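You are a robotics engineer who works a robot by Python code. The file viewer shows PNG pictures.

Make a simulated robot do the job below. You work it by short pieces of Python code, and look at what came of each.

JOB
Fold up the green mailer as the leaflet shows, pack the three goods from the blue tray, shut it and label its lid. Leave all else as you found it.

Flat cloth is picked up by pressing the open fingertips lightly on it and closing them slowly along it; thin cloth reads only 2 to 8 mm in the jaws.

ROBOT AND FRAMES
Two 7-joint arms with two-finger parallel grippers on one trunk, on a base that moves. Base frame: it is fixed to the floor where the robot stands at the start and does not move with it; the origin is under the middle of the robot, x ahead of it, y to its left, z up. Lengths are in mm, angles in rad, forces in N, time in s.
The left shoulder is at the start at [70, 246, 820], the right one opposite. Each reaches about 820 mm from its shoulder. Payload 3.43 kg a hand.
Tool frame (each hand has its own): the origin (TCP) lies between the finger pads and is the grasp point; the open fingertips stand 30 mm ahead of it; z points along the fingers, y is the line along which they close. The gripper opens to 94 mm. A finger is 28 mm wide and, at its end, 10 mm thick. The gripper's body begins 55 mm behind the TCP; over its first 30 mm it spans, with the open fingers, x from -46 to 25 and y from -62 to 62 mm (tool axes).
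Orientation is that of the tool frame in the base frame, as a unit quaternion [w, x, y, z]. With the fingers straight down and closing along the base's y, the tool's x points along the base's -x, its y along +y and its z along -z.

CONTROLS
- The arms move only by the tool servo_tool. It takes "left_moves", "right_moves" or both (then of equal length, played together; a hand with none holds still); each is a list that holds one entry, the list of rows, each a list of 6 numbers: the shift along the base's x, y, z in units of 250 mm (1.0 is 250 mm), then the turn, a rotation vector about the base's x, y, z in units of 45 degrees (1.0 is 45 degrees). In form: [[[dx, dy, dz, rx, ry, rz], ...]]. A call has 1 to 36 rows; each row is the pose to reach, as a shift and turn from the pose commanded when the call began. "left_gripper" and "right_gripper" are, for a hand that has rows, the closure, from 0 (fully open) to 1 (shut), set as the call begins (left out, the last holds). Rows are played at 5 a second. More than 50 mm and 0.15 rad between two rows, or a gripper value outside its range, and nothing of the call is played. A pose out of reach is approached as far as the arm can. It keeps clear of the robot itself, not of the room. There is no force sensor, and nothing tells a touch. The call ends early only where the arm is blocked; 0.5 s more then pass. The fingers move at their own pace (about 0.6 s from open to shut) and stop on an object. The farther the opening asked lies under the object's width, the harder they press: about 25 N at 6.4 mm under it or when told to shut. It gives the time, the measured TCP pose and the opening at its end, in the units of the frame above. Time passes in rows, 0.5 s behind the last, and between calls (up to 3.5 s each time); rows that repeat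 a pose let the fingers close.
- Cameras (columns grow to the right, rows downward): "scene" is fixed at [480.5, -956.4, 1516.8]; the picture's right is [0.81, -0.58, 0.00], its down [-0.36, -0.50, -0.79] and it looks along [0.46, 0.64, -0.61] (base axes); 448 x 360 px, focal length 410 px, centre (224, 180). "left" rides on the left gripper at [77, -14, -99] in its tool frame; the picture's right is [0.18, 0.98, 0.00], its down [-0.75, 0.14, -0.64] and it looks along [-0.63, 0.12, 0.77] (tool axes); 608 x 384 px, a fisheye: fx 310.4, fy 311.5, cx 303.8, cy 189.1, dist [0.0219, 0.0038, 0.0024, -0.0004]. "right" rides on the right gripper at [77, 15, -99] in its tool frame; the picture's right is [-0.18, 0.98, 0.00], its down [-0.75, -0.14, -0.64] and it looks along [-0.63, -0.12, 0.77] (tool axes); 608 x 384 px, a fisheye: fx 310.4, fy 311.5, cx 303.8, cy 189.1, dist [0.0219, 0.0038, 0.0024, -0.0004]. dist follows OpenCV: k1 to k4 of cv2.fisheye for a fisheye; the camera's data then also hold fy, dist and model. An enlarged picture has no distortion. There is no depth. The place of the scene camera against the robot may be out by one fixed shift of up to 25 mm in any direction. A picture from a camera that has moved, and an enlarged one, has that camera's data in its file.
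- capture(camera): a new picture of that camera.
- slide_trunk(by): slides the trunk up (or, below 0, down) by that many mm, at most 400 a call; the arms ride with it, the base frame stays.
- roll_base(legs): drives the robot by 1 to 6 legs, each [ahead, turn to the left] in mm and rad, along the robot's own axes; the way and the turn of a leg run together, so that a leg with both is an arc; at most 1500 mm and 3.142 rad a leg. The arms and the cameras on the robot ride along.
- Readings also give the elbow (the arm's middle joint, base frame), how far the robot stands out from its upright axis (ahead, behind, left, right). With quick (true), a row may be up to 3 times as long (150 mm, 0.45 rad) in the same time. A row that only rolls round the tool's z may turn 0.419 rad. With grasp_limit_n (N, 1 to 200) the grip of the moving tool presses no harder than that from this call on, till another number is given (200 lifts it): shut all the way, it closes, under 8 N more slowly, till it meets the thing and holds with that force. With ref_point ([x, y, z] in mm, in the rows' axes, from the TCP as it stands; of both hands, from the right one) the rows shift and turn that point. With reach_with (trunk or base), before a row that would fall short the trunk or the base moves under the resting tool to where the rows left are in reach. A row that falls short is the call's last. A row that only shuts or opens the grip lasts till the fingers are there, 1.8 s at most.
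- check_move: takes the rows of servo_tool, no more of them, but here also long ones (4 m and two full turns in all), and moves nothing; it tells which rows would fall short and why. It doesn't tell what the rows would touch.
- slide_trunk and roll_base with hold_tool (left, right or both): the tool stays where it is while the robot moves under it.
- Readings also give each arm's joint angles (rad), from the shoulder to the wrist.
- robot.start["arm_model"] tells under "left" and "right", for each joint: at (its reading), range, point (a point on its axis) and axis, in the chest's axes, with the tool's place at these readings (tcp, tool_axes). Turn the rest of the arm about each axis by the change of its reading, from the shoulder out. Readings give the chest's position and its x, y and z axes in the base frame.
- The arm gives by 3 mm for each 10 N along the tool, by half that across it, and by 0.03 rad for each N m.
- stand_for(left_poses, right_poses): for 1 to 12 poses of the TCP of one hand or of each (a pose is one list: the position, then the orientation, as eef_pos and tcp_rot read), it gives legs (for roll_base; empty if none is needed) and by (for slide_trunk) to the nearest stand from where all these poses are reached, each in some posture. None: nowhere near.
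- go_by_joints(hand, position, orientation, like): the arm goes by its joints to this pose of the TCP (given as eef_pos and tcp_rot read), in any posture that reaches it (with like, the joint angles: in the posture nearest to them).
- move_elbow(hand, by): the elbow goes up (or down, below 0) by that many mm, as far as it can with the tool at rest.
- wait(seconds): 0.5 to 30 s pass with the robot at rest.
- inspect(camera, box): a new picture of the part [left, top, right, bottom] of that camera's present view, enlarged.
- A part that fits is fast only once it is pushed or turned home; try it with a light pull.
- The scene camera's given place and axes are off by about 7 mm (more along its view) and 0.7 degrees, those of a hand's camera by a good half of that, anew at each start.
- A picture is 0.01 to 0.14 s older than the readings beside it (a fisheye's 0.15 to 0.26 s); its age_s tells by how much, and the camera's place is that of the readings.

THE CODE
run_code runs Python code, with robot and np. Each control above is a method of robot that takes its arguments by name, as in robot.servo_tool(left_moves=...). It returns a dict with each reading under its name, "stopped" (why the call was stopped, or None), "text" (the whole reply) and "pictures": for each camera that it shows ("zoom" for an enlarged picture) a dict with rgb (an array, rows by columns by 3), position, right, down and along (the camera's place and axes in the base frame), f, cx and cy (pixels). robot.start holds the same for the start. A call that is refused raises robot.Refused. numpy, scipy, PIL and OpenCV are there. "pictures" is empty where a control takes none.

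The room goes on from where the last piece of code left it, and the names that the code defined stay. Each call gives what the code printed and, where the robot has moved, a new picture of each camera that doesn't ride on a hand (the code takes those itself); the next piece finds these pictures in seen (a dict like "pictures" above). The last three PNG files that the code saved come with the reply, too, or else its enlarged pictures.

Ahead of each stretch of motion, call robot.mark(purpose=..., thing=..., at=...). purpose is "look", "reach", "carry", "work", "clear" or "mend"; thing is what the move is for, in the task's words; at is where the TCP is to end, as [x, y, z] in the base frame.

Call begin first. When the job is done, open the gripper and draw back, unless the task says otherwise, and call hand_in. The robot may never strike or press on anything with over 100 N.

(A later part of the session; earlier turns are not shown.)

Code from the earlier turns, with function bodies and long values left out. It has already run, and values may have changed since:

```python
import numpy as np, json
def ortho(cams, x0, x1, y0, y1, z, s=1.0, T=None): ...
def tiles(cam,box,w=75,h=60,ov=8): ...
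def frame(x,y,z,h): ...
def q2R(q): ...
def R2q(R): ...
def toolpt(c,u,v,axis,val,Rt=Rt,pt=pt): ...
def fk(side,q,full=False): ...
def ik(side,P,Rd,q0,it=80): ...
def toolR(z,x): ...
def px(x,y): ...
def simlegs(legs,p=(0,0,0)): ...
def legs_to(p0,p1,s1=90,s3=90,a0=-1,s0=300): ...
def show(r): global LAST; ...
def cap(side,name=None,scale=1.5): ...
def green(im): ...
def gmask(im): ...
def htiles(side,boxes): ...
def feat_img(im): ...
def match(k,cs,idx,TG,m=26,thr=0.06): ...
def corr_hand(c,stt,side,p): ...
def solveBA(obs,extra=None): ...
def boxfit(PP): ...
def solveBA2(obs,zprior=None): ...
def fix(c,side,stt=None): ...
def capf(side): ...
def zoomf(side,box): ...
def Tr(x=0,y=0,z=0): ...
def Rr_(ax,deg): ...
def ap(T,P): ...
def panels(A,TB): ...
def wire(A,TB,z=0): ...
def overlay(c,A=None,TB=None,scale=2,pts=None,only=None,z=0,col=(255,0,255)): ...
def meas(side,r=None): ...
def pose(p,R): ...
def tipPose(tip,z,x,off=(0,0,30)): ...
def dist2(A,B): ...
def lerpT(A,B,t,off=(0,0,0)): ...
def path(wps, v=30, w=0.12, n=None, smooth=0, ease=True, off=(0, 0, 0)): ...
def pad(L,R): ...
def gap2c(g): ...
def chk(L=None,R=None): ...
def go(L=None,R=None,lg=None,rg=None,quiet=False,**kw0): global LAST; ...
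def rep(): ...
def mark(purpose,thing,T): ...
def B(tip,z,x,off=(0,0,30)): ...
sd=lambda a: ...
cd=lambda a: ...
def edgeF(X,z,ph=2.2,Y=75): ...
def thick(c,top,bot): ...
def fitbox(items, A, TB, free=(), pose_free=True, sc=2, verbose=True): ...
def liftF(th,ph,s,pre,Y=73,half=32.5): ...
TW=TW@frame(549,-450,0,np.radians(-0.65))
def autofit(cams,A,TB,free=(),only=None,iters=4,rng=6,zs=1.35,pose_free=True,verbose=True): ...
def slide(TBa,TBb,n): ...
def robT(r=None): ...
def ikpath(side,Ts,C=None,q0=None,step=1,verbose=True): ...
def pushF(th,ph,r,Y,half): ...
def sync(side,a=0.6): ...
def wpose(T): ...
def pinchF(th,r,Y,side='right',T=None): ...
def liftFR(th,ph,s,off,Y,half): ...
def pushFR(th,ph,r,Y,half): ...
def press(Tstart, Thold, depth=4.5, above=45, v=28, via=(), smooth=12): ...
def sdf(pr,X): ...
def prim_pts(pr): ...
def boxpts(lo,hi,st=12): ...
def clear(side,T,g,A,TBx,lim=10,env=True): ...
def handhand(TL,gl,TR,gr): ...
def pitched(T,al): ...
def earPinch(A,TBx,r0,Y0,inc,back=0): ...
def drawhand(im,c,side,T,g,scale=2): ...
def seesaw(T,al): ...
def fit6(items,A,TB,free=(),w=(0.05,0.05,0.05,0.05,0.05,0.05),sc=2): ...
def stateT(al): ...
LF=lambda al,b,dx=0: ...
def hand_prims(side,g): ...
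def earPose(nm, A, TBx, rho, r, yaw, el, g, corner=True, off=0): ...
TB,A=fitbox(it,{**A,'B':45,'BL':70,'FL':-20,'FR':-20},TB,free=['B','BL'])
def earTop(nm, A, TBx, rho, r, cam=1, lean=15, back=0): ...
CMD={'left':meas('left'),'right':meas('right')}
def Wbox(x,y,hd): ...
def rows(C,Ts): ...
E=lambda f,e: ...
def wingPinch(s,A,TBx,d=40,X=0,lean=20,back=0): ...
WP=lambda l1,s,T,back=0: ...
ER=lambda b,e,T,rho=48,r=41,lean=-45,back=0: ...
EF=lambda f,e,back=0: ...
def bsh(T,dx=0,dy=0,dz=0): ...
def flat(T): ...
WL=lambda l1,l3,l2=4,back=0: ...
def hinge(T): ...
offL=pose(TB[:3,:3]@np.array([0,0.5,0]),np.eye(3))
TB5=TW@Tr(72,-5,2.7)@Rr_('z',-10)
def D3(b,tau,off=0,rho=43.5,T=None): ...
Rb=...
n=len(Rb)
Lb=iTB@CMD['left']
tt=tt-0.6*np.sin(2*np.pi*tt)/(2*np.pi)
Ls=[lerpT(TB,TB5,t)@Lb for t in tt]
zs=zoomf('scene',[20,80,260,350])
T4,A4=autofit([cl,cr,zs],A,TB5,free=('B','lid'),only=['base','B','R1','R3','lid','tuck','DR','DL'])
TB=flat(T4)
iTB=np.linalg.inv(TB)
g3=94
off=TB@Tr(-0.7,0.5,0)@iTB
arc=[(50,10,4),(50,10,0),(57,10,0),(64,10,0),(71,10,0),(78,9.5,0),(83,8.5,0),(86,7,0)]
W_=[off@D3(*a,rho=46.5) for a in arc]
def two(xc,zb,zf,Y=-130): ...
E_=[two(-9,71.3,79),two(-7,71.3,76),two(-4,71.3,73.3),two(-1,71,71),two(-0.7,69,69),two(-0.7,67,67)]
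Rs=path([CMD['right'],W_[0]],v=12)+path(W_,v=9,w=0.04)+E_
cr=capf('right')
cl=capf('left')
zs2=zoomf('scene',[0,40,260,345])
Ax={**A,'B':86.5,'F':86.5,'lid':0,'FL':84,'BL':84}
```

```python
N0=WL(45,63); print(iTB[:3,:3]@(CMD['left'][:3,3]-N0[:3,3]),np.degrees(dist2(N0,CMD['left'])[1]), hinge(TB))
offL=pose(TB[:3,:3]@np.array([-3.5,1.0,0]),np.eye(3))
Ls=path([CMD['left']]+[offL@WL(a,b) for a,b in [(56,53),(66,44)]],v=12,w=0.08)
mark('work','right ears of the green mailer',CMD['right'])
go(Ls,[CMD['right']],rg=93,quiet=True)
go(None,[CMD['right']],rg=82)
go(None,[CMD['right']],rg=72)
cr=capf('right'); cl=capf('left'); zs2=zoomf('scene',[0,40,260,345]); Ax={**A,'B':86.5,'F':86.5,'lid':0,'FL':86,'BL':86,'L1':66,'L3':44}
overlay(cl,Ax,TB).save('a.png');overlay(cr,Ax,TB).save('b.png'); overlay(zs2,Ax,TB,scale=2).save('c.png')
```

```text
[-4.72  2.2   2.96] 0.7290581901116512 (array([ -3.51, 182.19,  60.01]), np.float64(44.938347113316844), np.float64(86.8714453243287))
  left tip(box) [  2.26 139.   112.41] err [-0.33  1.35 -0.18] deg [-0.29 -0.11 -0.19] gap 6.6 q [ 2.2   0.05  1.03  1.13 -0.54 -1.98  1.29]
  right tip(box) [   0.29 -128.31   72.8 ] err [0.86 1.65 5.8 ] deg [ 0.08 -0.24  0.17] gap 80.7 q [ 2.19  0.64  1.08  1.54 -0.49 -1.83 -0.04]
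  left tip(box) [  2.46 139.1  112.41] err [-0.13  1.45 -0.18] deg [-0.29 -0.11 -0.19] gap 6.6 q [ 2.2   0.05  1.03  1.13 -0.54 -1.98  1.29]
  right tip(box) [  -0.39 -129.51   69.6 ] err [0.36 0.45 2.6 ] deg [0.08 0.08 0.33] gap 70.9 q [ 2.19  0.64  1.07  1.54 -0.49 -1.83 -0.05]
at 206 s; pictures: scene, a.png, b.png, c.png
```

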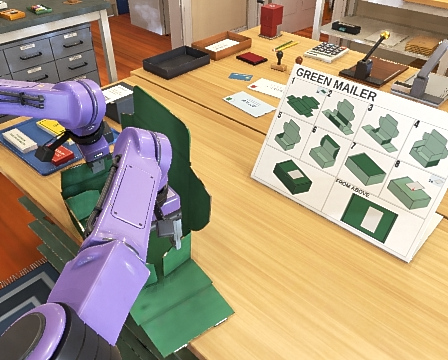

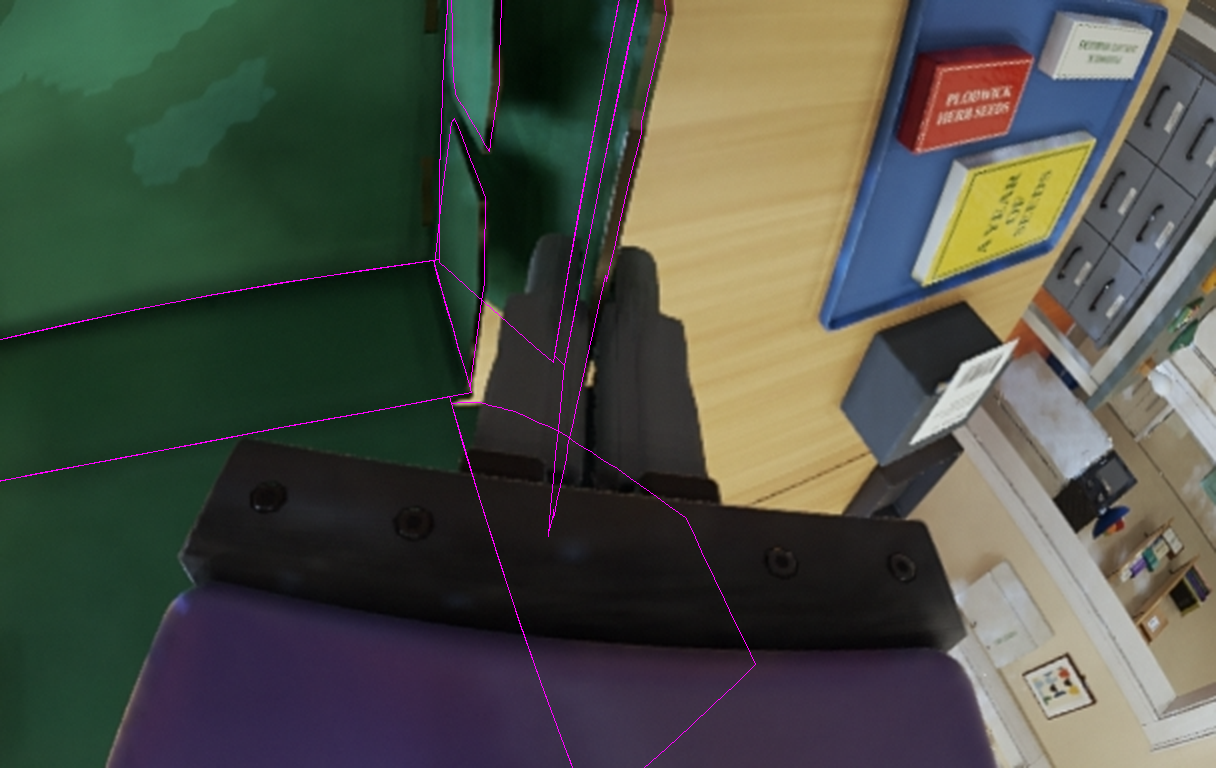

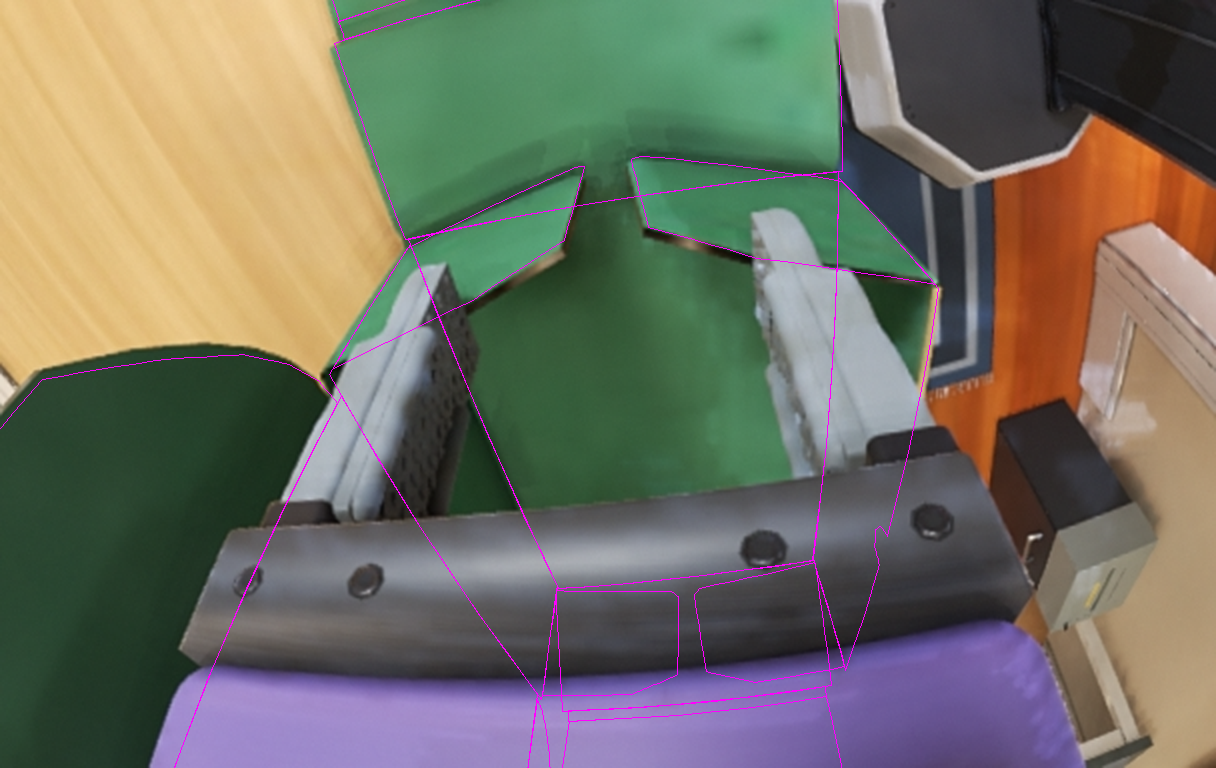

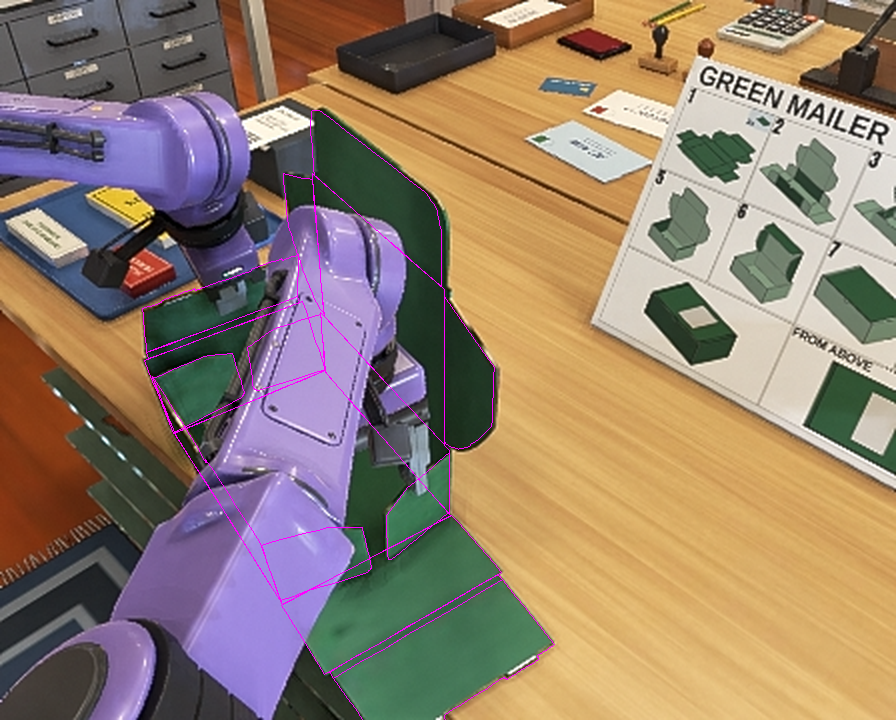

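```python
A.update(B=86,F=86.5,lid=0,FL=84,BL=84,BR=76,FR=76,L1=45,L2=4,L3=60)
def die(s,Yo,zo,beta,g,X=0,T=None):
    T=TB if T is None else T; sg=1 if s=='L' else -1
    return T@tipPose((X,sg*Yo,zo),(0,-sg*sd(beta),-cd(beta)),(-1,0,0),off=(0,sg*g/2,30))
gd=44
d0=die('L',243,60,42,gd)
rel=[CMD['left'],offL@WL(58,50),offL@WL(50,56,back=12),offL@WL(46,58,back=52)]
via=die('L',215,135,18,gd)
Ls=path(rel+[via,die('L',246,88,36,gd),d0],v=24,w=0.13,smooth=10)
print(len(Ls),[clear('left',T,gd,A,TB,lim=12) for T in Ls])
r=chk(Ls)
```

```text
13 [{}, {}, {}, {}, {}, {}, {}, {}, {}, {}, {}, {}, {}]
check: every row is in reach
at 206 s; pictures: scene
```

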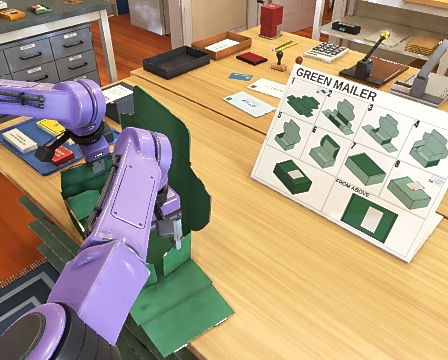

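```python
via=die('L',222,142,18,gd)
Ls=path(rel+[via,die('L',250,96,34,gd),d0],v=22,w=0.12,smooth=10)
mark('reach','left inner wall of the green mailer',d0)
go(Ls,[bsh(CMD['right'],0,0,-1.2)],lg=gd)
cr=capf('right'); cl=capf('left'); zs2=zoomf('scene',[0,100,200,300])
overlay(cl,A,TB).save('a.png');overlay(cr,A,TB).save('b.png'); overlay(zs2,A,TB,scale=2).save('c.png')
```

```text
left tip(box) [  1.63 226.54  74.44] err [ 1.66 -0.08 -0.32] deg [-0.09 -0.07 -0.17] gap 43.4 q [ 1.82  0.64  1.32  1.01 -0.05 -1.81  0.71]
  right tip(box) [  -0.49 -129.81   69.3 ] err [0.25 0.15 3.5 ] deg [0.08 0.08 0.25] gap 70.8 q [ 2.19  0.64  1.07  1.54 -0.49 -1.83 -0.05]
at 210 s; pictures: scene, a.png, b.png, c.png
```

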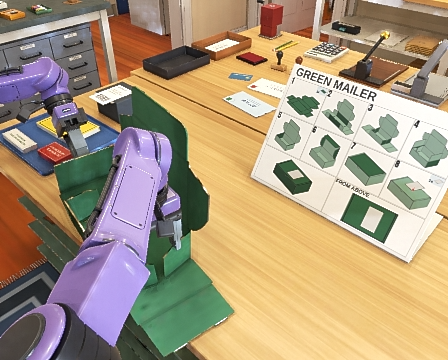

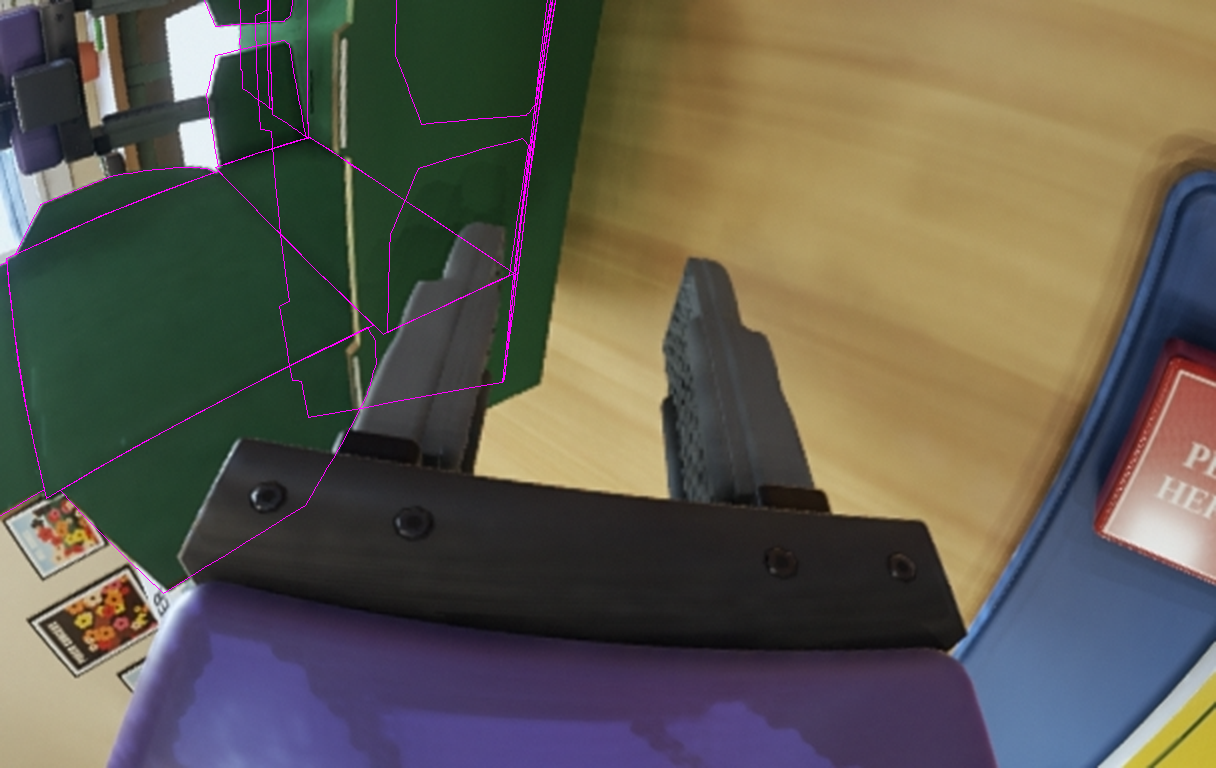

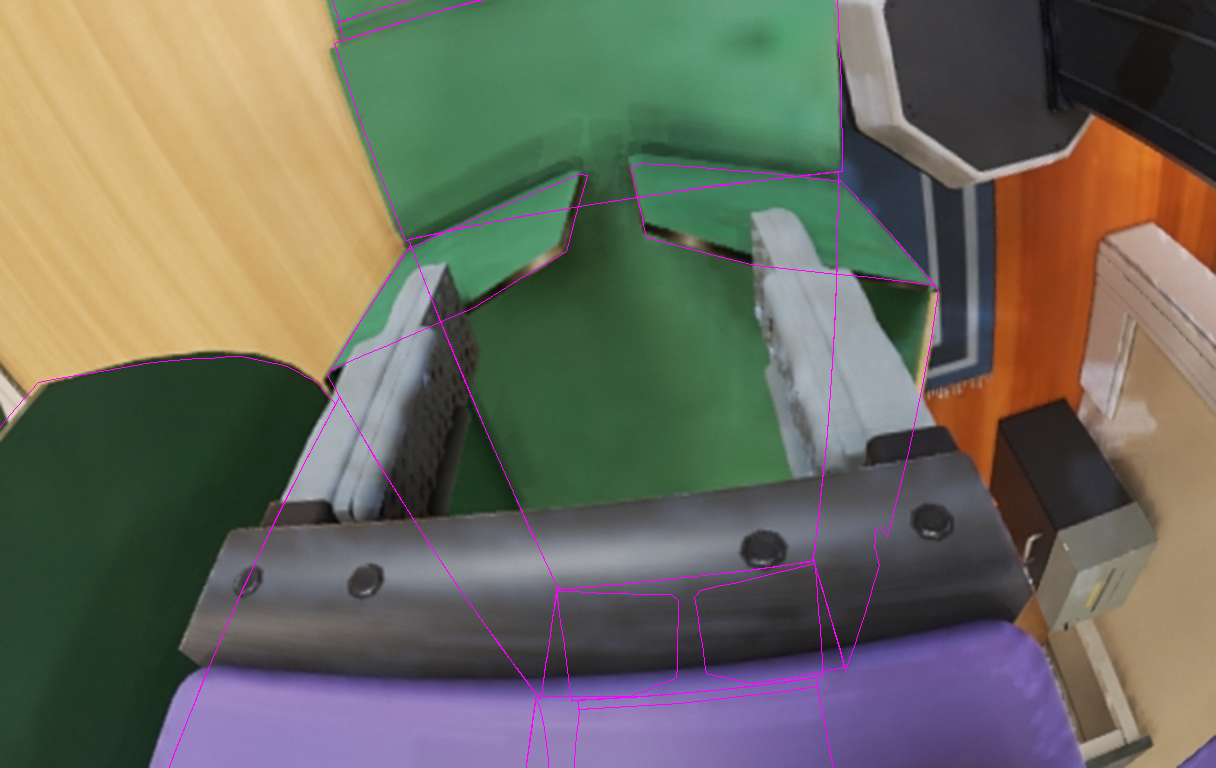

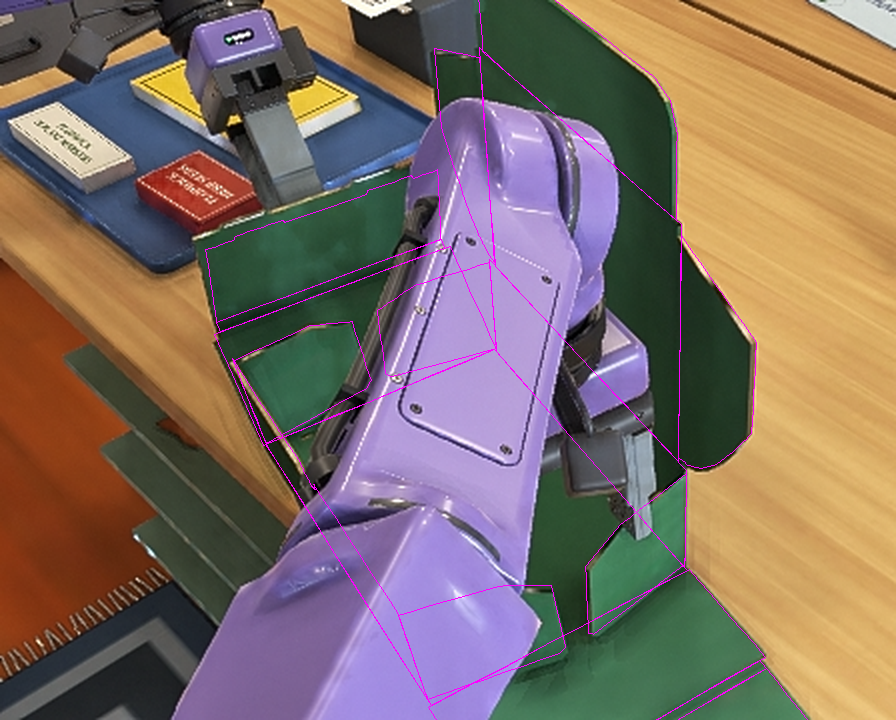

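```python
items=[(cl,(541,383),'L3',(0,-76,-1.35)),(cl,(358,343),'L3',(73.3,-26,0)),(cl,(348,157),'L3',(73.3,26,0)),(cl,(345,30),'L3',(73.3,57,0)),(zs2,(194,240),'L3',(73.3,73.6,0))]
res=fitbox(items,A,TB,free=('L1','L3'),pose_free=False)
A.update(L1=res[1]['L1'],L3=res[1]['L3'])
overlay(cl,A,TB).save('a.png')
for Yo in (243,225,205,185,165,145,135,123):
    T=die('L',Yo,57,42,gd); print(Yo,ap(iTB@T,(0,-22,30)),ap(iTB@T,(0,-32,30)),clear('left',T,gd,{**A,'L1':0,'L3':0},TB,lim=15),handhand(T,gd,CMD['right'],72))
```

```text
shift [ 0. -0.] turn deg -4.31009373886024e-05 {'L1': np.float64(34.7), 'L3': np.float64(55.2)} res [1.57 1.03 0.34 1.98 1.6 ]
243 [  0.   210.3   86.44] [  0.   202.87  93.13] {} 293
225 [  0.   192.3   86.44] [  0.   184.87  93.13] {} 275
205 [ -0.   172.3   86.44] [ -0.   164.87  93.13] {} 256
185 [ -0.   152.3   86.44] [ -0.   144.87  93.13] {} 236
165 [ -0.   132.3   86.44] [ -0.   124.87  93.13] {} 217
145 [ -0.   112.3   86.44] [ -0.   104.87  93.13] {} 198
135 [ -0.   102.3   86.44] [-0.   94.87 93.13] {'f+|FL': 8, 'f+|BL': 8} 188
123 [-0.   90.3  86.44] [-0.   82.87 93.13] {'f+|FL': -3, 'f+|BL': -3} 177
at 210 s; pictures: a.png
```

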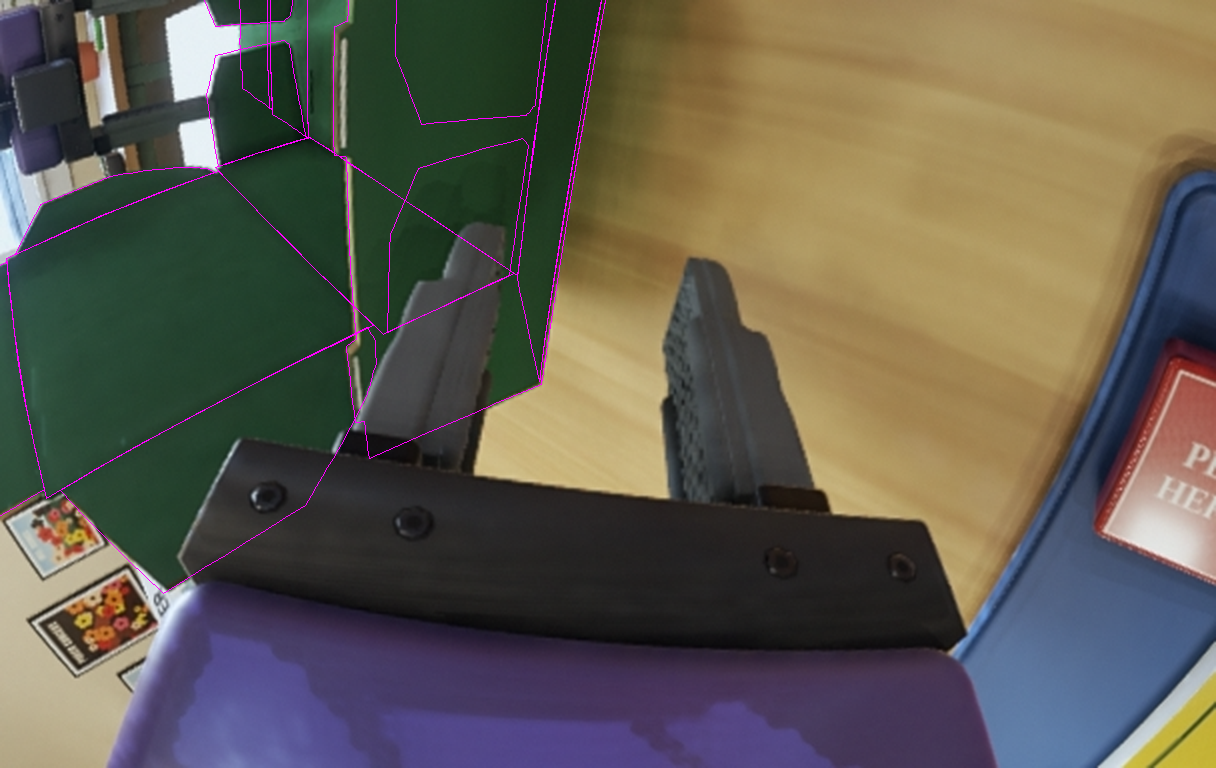

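```python
d1=die('L',196,57,42,gd,X=-1.5)
Ls=path([CMD['left'],die('L',226,56,42,gd,X=-1.5),d1],v=11)
mark('work','left inner wall of the green mailer',d1)
go(Ls,None)
cr=capf('right'); cl=capf('left'); zs2=zoomf('scene',[30,130,130,230]); Ax={**A,'L1':48,'L3':76}
overlay(cl,Ax,TB).save('a.png'); overlay(zs2,Ax,TB,scale=2).save('c.png')
```

```text
left tip(box) [ -0.26 179.35  71.44] err [ 1.2  -0.27 -0.32] deg [-0.09 -0.13 -0.02] gap 43.4 q [ 1.82  0.62  1.34  1.12 -0.12 -1.68  0.74]
  right tip(box) [  -0.49 -129.81   69.3 ] err [0.25 0.15 3.5 ] deg [0.08 0.08 0.33] gap 70.8 q [ 2.19  0.64  1.07  1.54 -0.49 -1.83 -0.05]
at 212 s; pictures: scene, a.png, c.png
```

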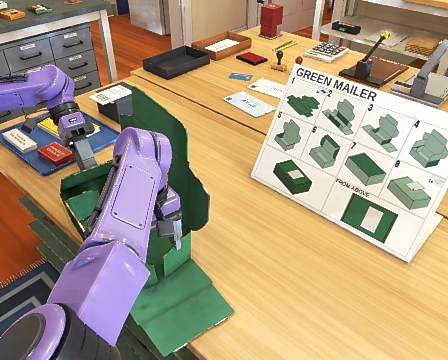

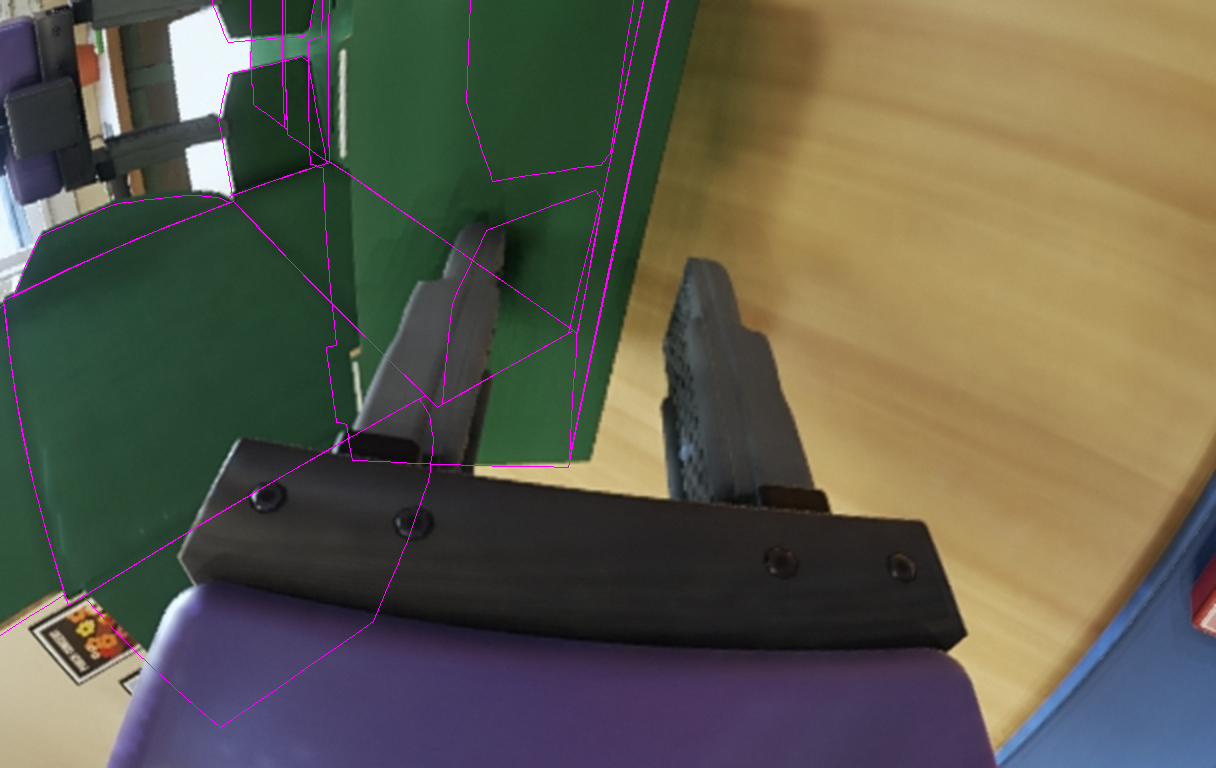

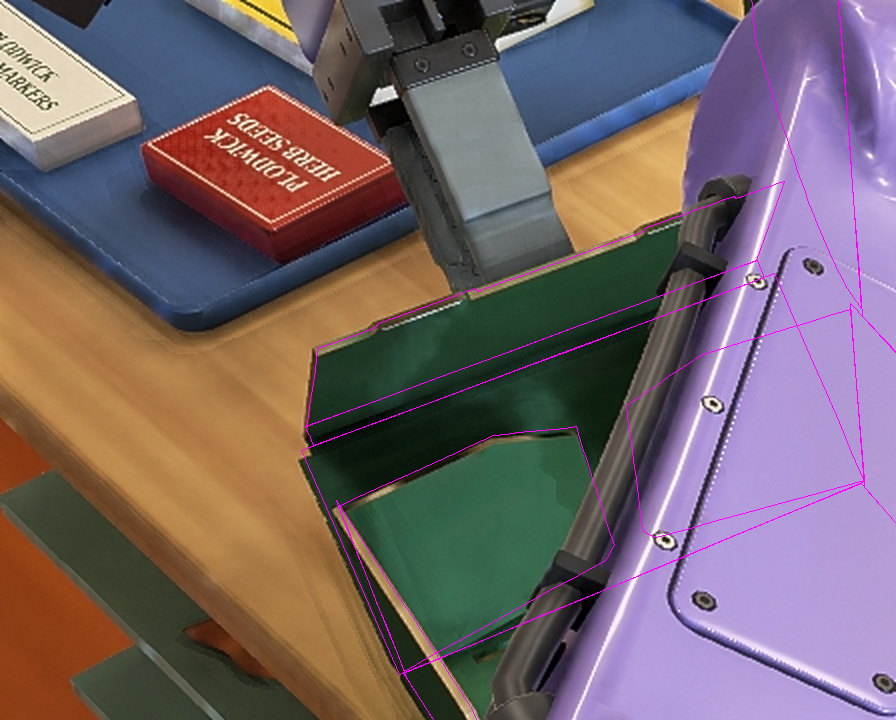

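```python
Xd=-1.5
W_=[CMD['left']]+[die('L',Yo,zo,b,gd,X=Xd) for Yo,zo,b in [(174,51.5,51),(152,52,52),(137,55,48),(124.5,57,42)]]
Ls=path(W_,v=10,w=0.08,smooth=6)
mark('work','left inner wall of the green mailer',Ls[-1])
go(Ls,None)
cr=capf('right'); cl=capf('left'); zs2=zoomf('scene',[30,130,130,230]); Ax={**A,'L1':88,'L2':20,'L3':63,'FL':90,'BL':90}
overlay(cl,Ax,TB).save('a.png'); overlay(cr,Ax,TB).save('b.png'); overlay(zs2,Ax,TB,scale=2).save('c.png')
```

```text
left tip(box) [ -0.79 110.11  72.09] err [0.71 1.93 0.38] deg [ 0.06 -0.21 -0.24] gap 43.7 q [ 1.83  0.54  1.35  1.2  -0.2  -1.53  0.79]
  right tip(box) [  -0.4  -129.71   69.3 ] err [0.26 0.25 3.5 ] deg [ 0.08 -0.08  0.25] gap 70.5 q [ 2.19  0.64  1.07  1.54 -0.49 -1.83 -0.05]
at 214 s; pictures: scene, a.png, b.png, c.png
```

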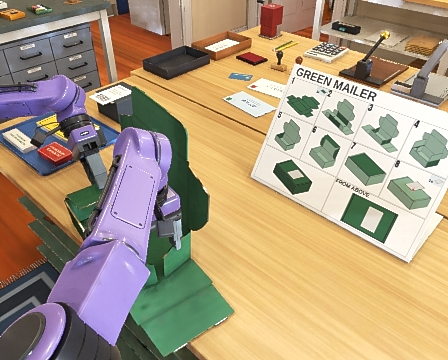

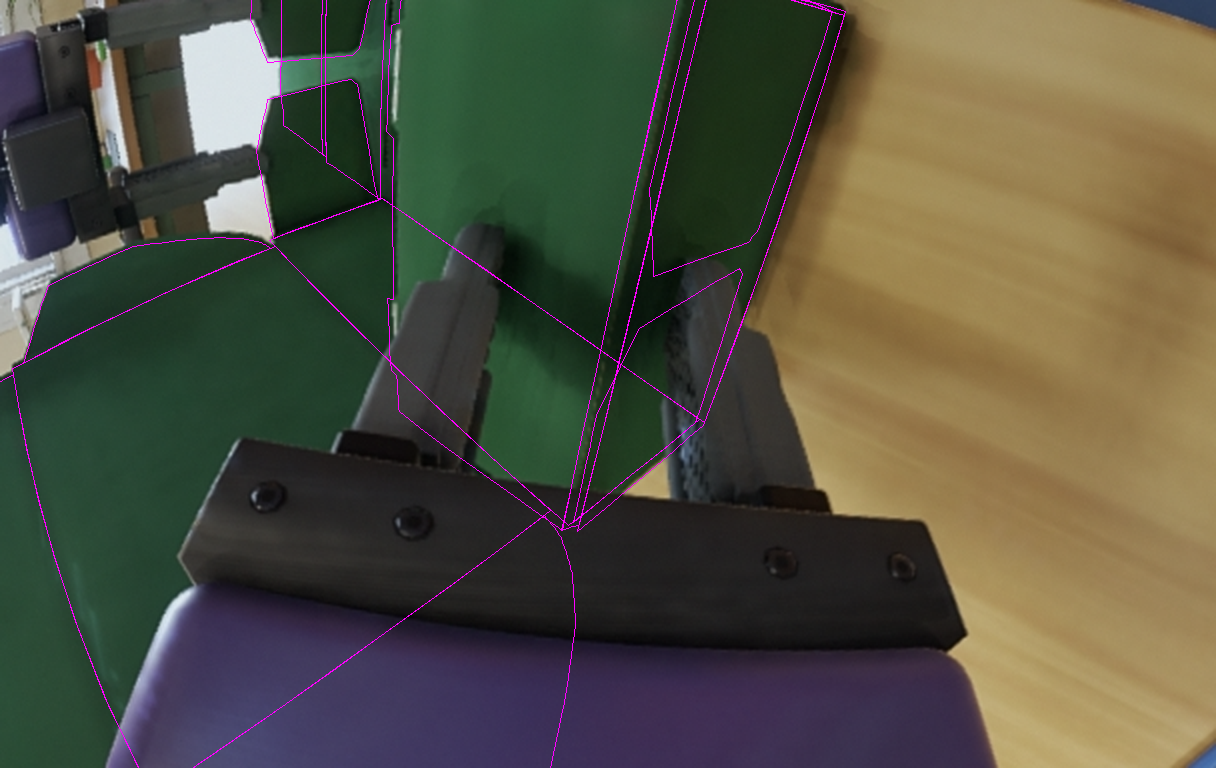

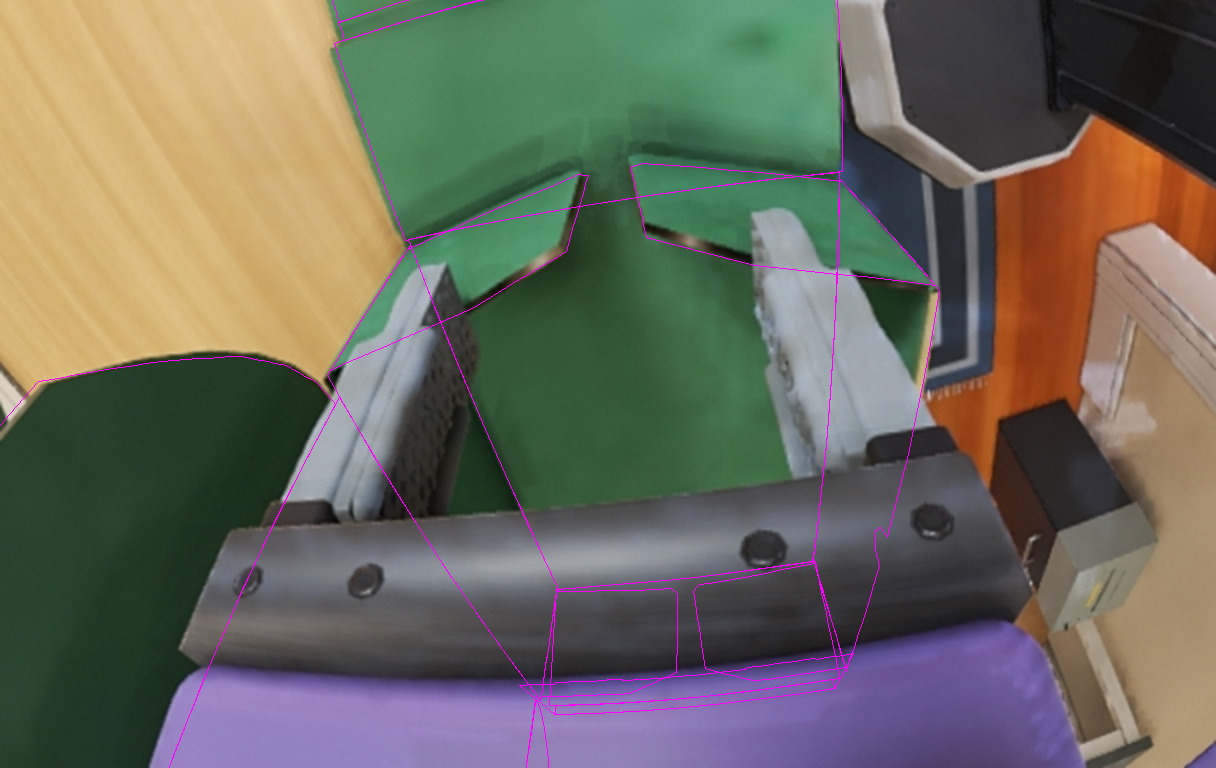

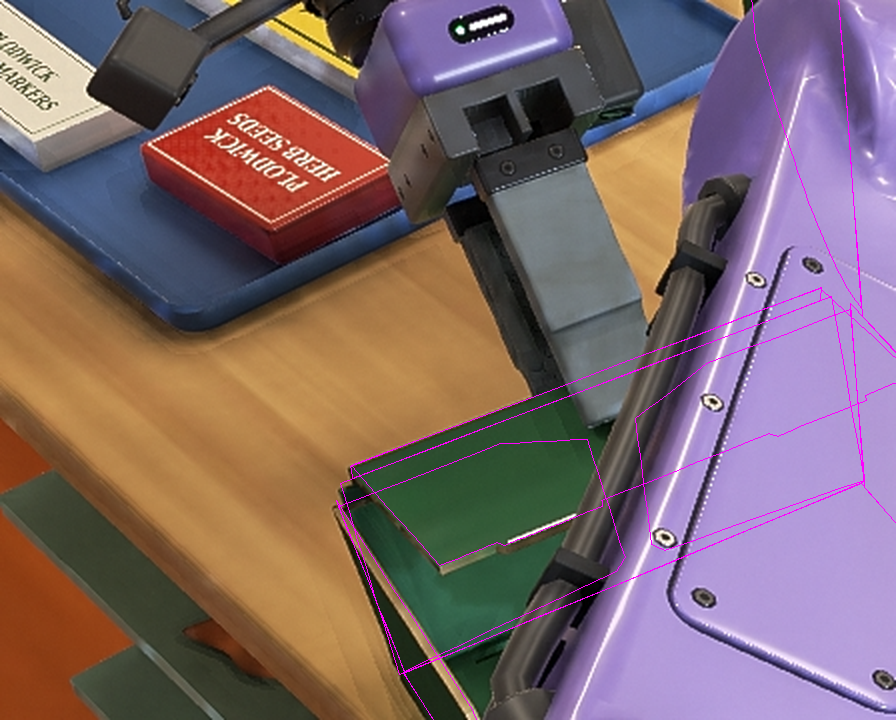

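```python
W_=[CMD['left']]+[die('L',Yo,zo,b,gd,X=Xd) for Yo,zo,b in [(123.5,54,28),(123.5,50,14),(124,42,2),(127,34,0),(131,28,0)]]
Ls=path(W_,v=9,w=0.09,smooth=5)
print([handhand(T,gd,CMD['right'],72) for T in Ls[::4]],clear('left',Ls[-1],gd,{**A,'L1':0,'L3':0,'FL':90,'BL':90},TB,lim=25))
mark('work','left inner wall of the green mailer',Ls[-1])
go(Ls,None)
cr=capf('right'); cl=capf('left'); zs2=zoomf('scene',[30,140,130,240]); Ax={**A,'L1':85,'L2':30,'L3':117,'FL':89,'BL':89}
overlay(cl,Ax,TB).save('a.png'); overlay(cr,Ax,TB).save('b.png'); overlay(zs2,Ax,TB,scale=2).save('c.png')
```

```text
[177, 172, 132] {'f+|FL': 11, 'f+|BL': 11}
  left tip(box) [  0.06 109.75  27.7 ] err [ 1.5   0.75 -0.3 ] deg [-0.   -0.11 -0.09] gap 43.7 q [ 2.04  0.17  1.05  1.14 -0.43 -1.71  1.13]
  right tip(box) [  -0.59 -130.     69.2 ] err [ 0.15 -0.05  3.4 ] deg [0.08 0.08 0.33] gap 70.5 q [ 2.19  0.64  1.07  1.53 -0.49 -1.84 -0.05]
at 217 s; pictures: scene, a.png, b.png, c.png
```

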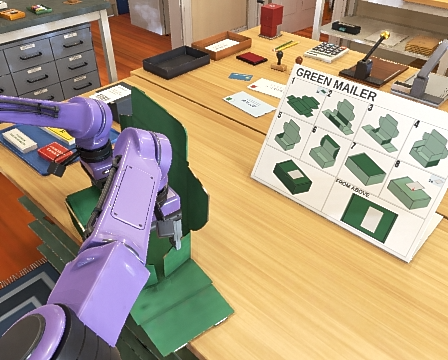

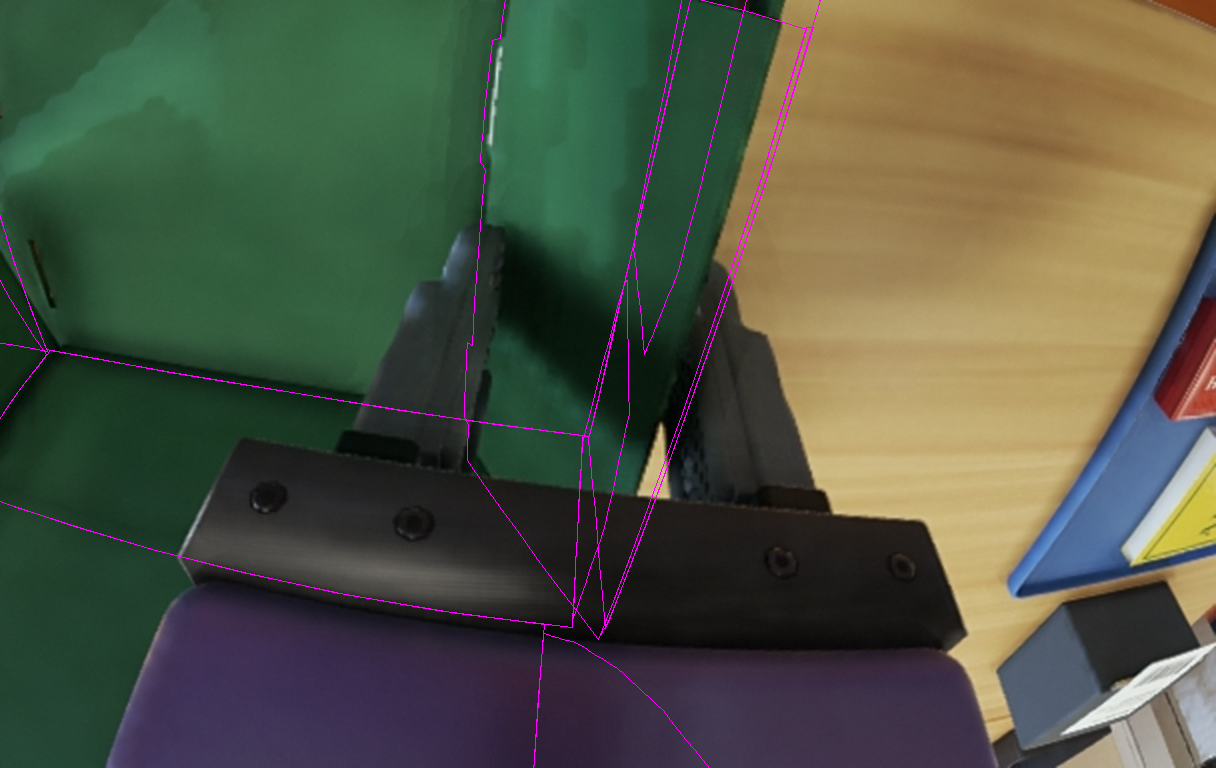

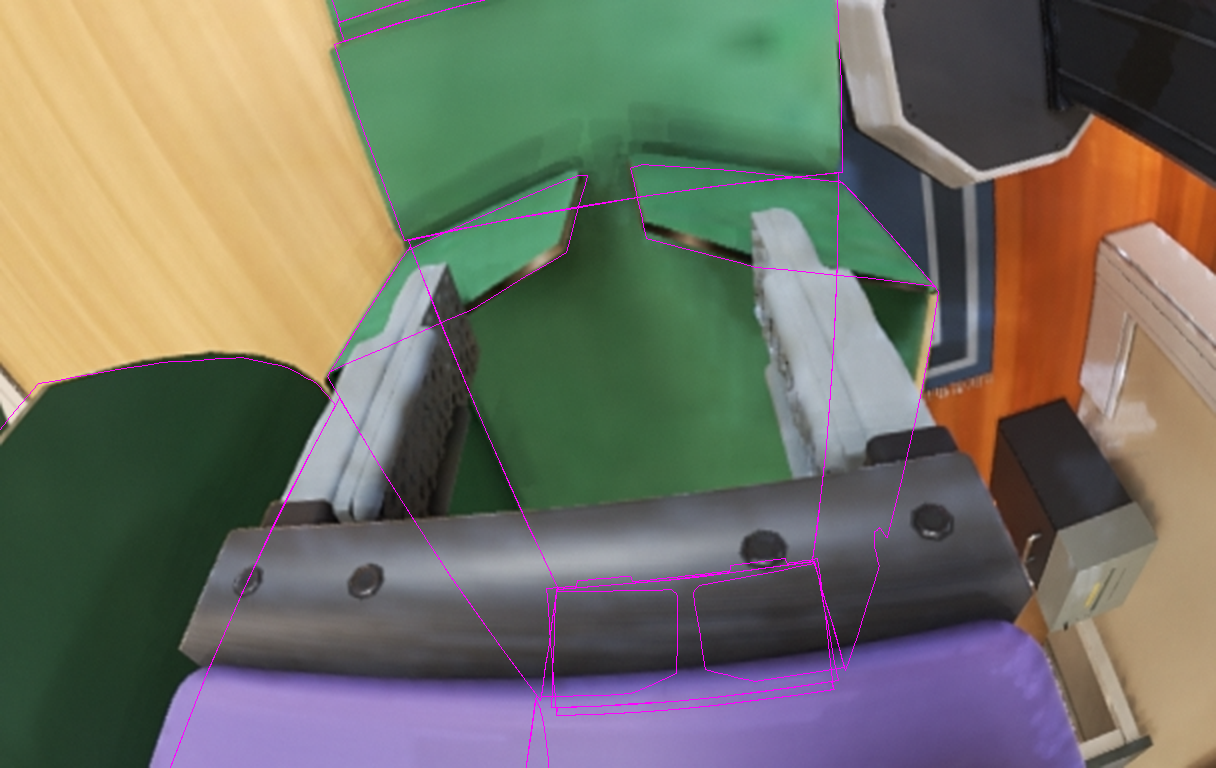

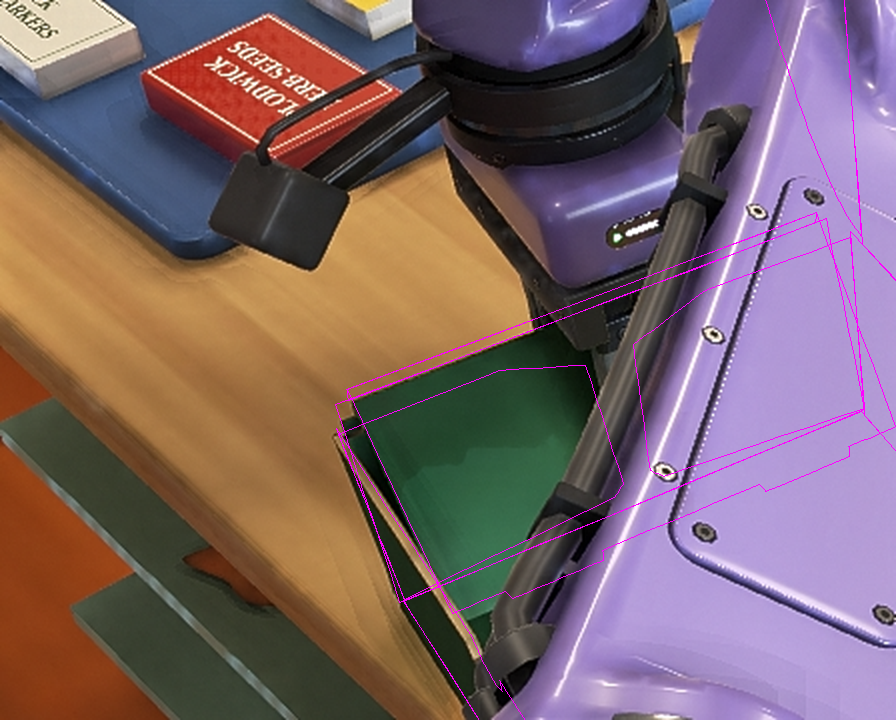

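```python
def strad(s,Y,z,X=0,T=None):
    T=TB if T is None else T; sg=1 if s=='L' else -1
    return T@tipPose((X,sg*Y,z),(0,0,-1),(-1,0,0))
c1=strad('L',116.8,16,Xd)
mark('work','left inner wall of the green mailer',c1)
go(path([CMD['left'],c1],v=7),None,lg=28)
cl=capf('left'); zs2=zoomf('scene',[30,140,130,240]); Ax={**A,'L1':89,'L2':40,'L3':127,'FL':89,'BL':89}
overlay(cl,Ax,TB).save('a.png'); overlay(zs2,Ax,TB,scale=2).save('c.png')
```

```text
left tip(box) [ -0.03 115.19  19.2 ] err [ 1.23 -1.25  3.2 ] deg [-0.69 -0.46  0.02] gap 28.7 q [ 2.02  0.2   1.06  1.17 -0.47 -1.69  1.12]
  right tip(box) [   0.86 -129.59   70.3 ] err [1.56 0.24 4.5 ] deg [ 0.32 -0.    0.33] gap 71.3 q [ 2.19  0.64  1.08  1.53 -0.48 -1.84 -0.05]
at 218 s; pictures: scene, a.png, c.png
```

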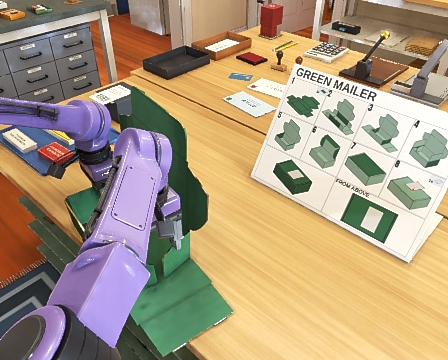

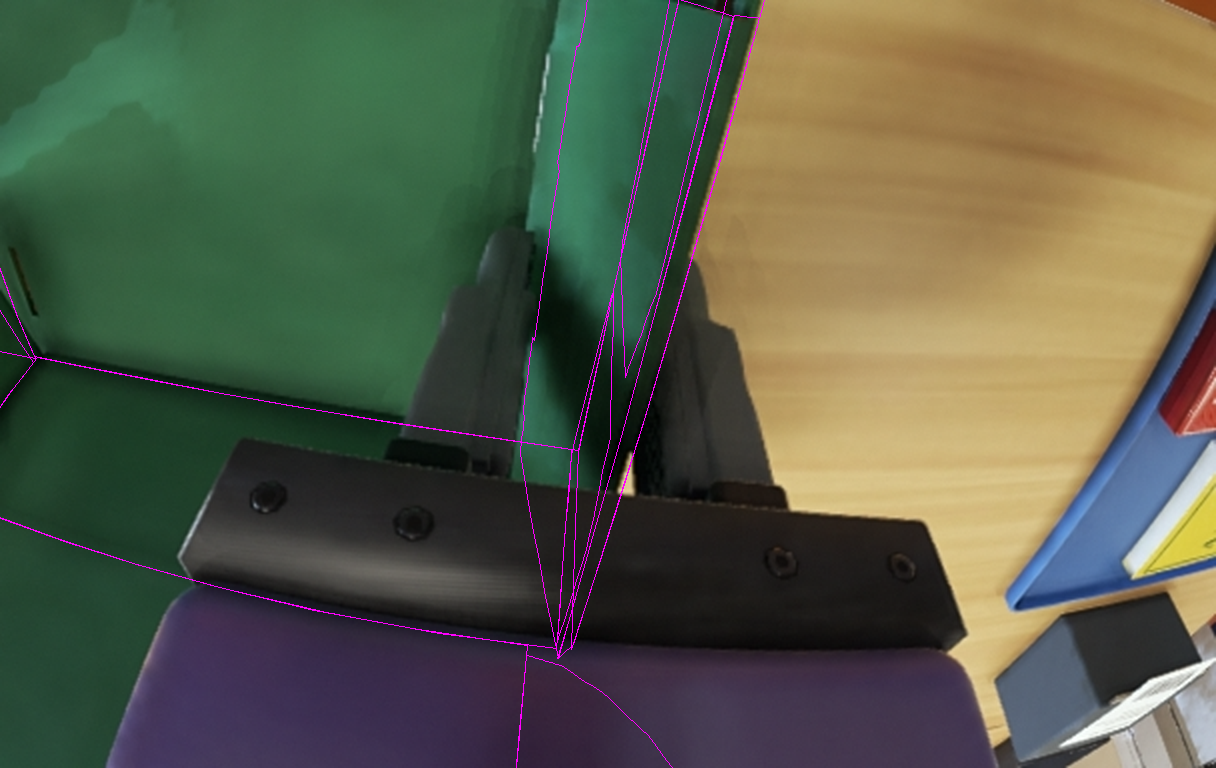

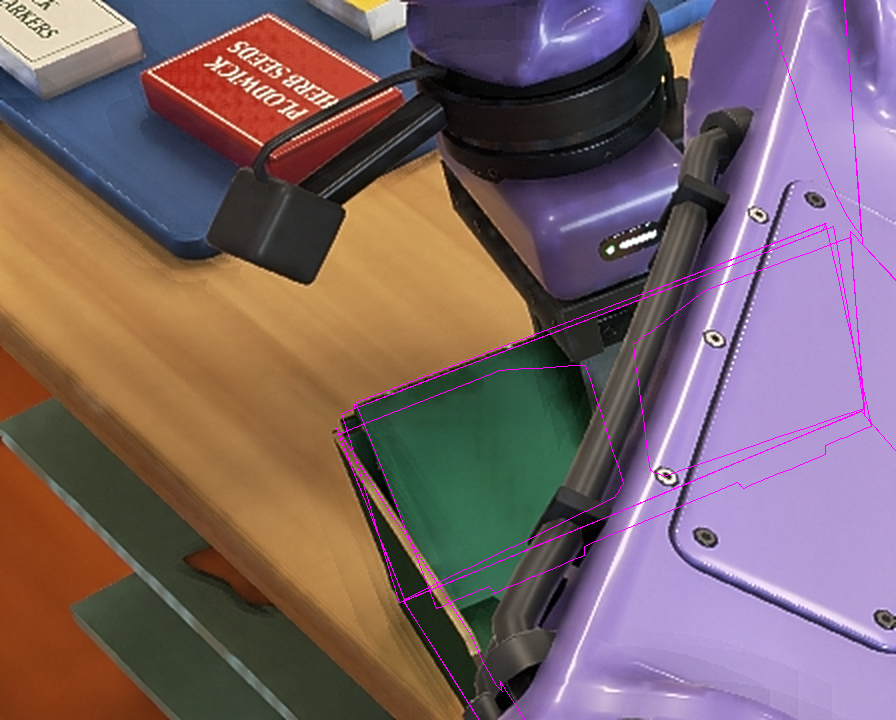

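```python
c2=strad('L',116.8,20.5,Xd)
mark('work','left inner wall of the green mailer',c2)
go([c2],None)
go([c2],None,lg=0)
cl=capf('left'); zs2=zoomf('scene',[30,140,130,240]); Ax={**A,'L1':90,'L2':75,'L3':105,'FL':90,'BL':90}
zl=zoomf('left',[230,0,400,130])
overlay(cl,Ax,TB).save('a.png'); overlay(zl,None,TB,scale=1.2).save('b.png'); overlay(zs2,Ax,TB,scale=2).save('c.png')
```

```text
left tip(box) [ -0.54 117.52  20.  ] err [ 0.84  0.96 -0.5 ] deg [-0.46 -0.23 -0.09] gap 28.8 q [ 2.02  0.2   1.06  1.17 -0.46 -1.7   1.12]
  right tip(box) [   0.81 -129.33   70.2 ] err [1.56 0.54 4.4 ] deg [0.24 0.08 0.17] gap 71.3 q [ 2.19  0.64  1.08  1.53 -0.48 -1.84 -0.05]
  left tip(box) [ -0.34 120.9   20.1 ] err [ 1.16  4.16 -0.4 ] deg [-0.11  0.    0.02] gap 14.3 q [ 2.02  0.2   1.06  1.16 -0.46 -1.7   1.12]
  right tip(box) [  -0.39 -127.71   69.5 ] err [0.27 2.25 3.7 ] deg [ 0.08 -0.08  0.17] gap 70.8 q [ 2.19  0.64  1.07  1.53 -0.48 -1.84 -0.05]
at 219 s; pictures: scene, a.png, b.png, c.png
```

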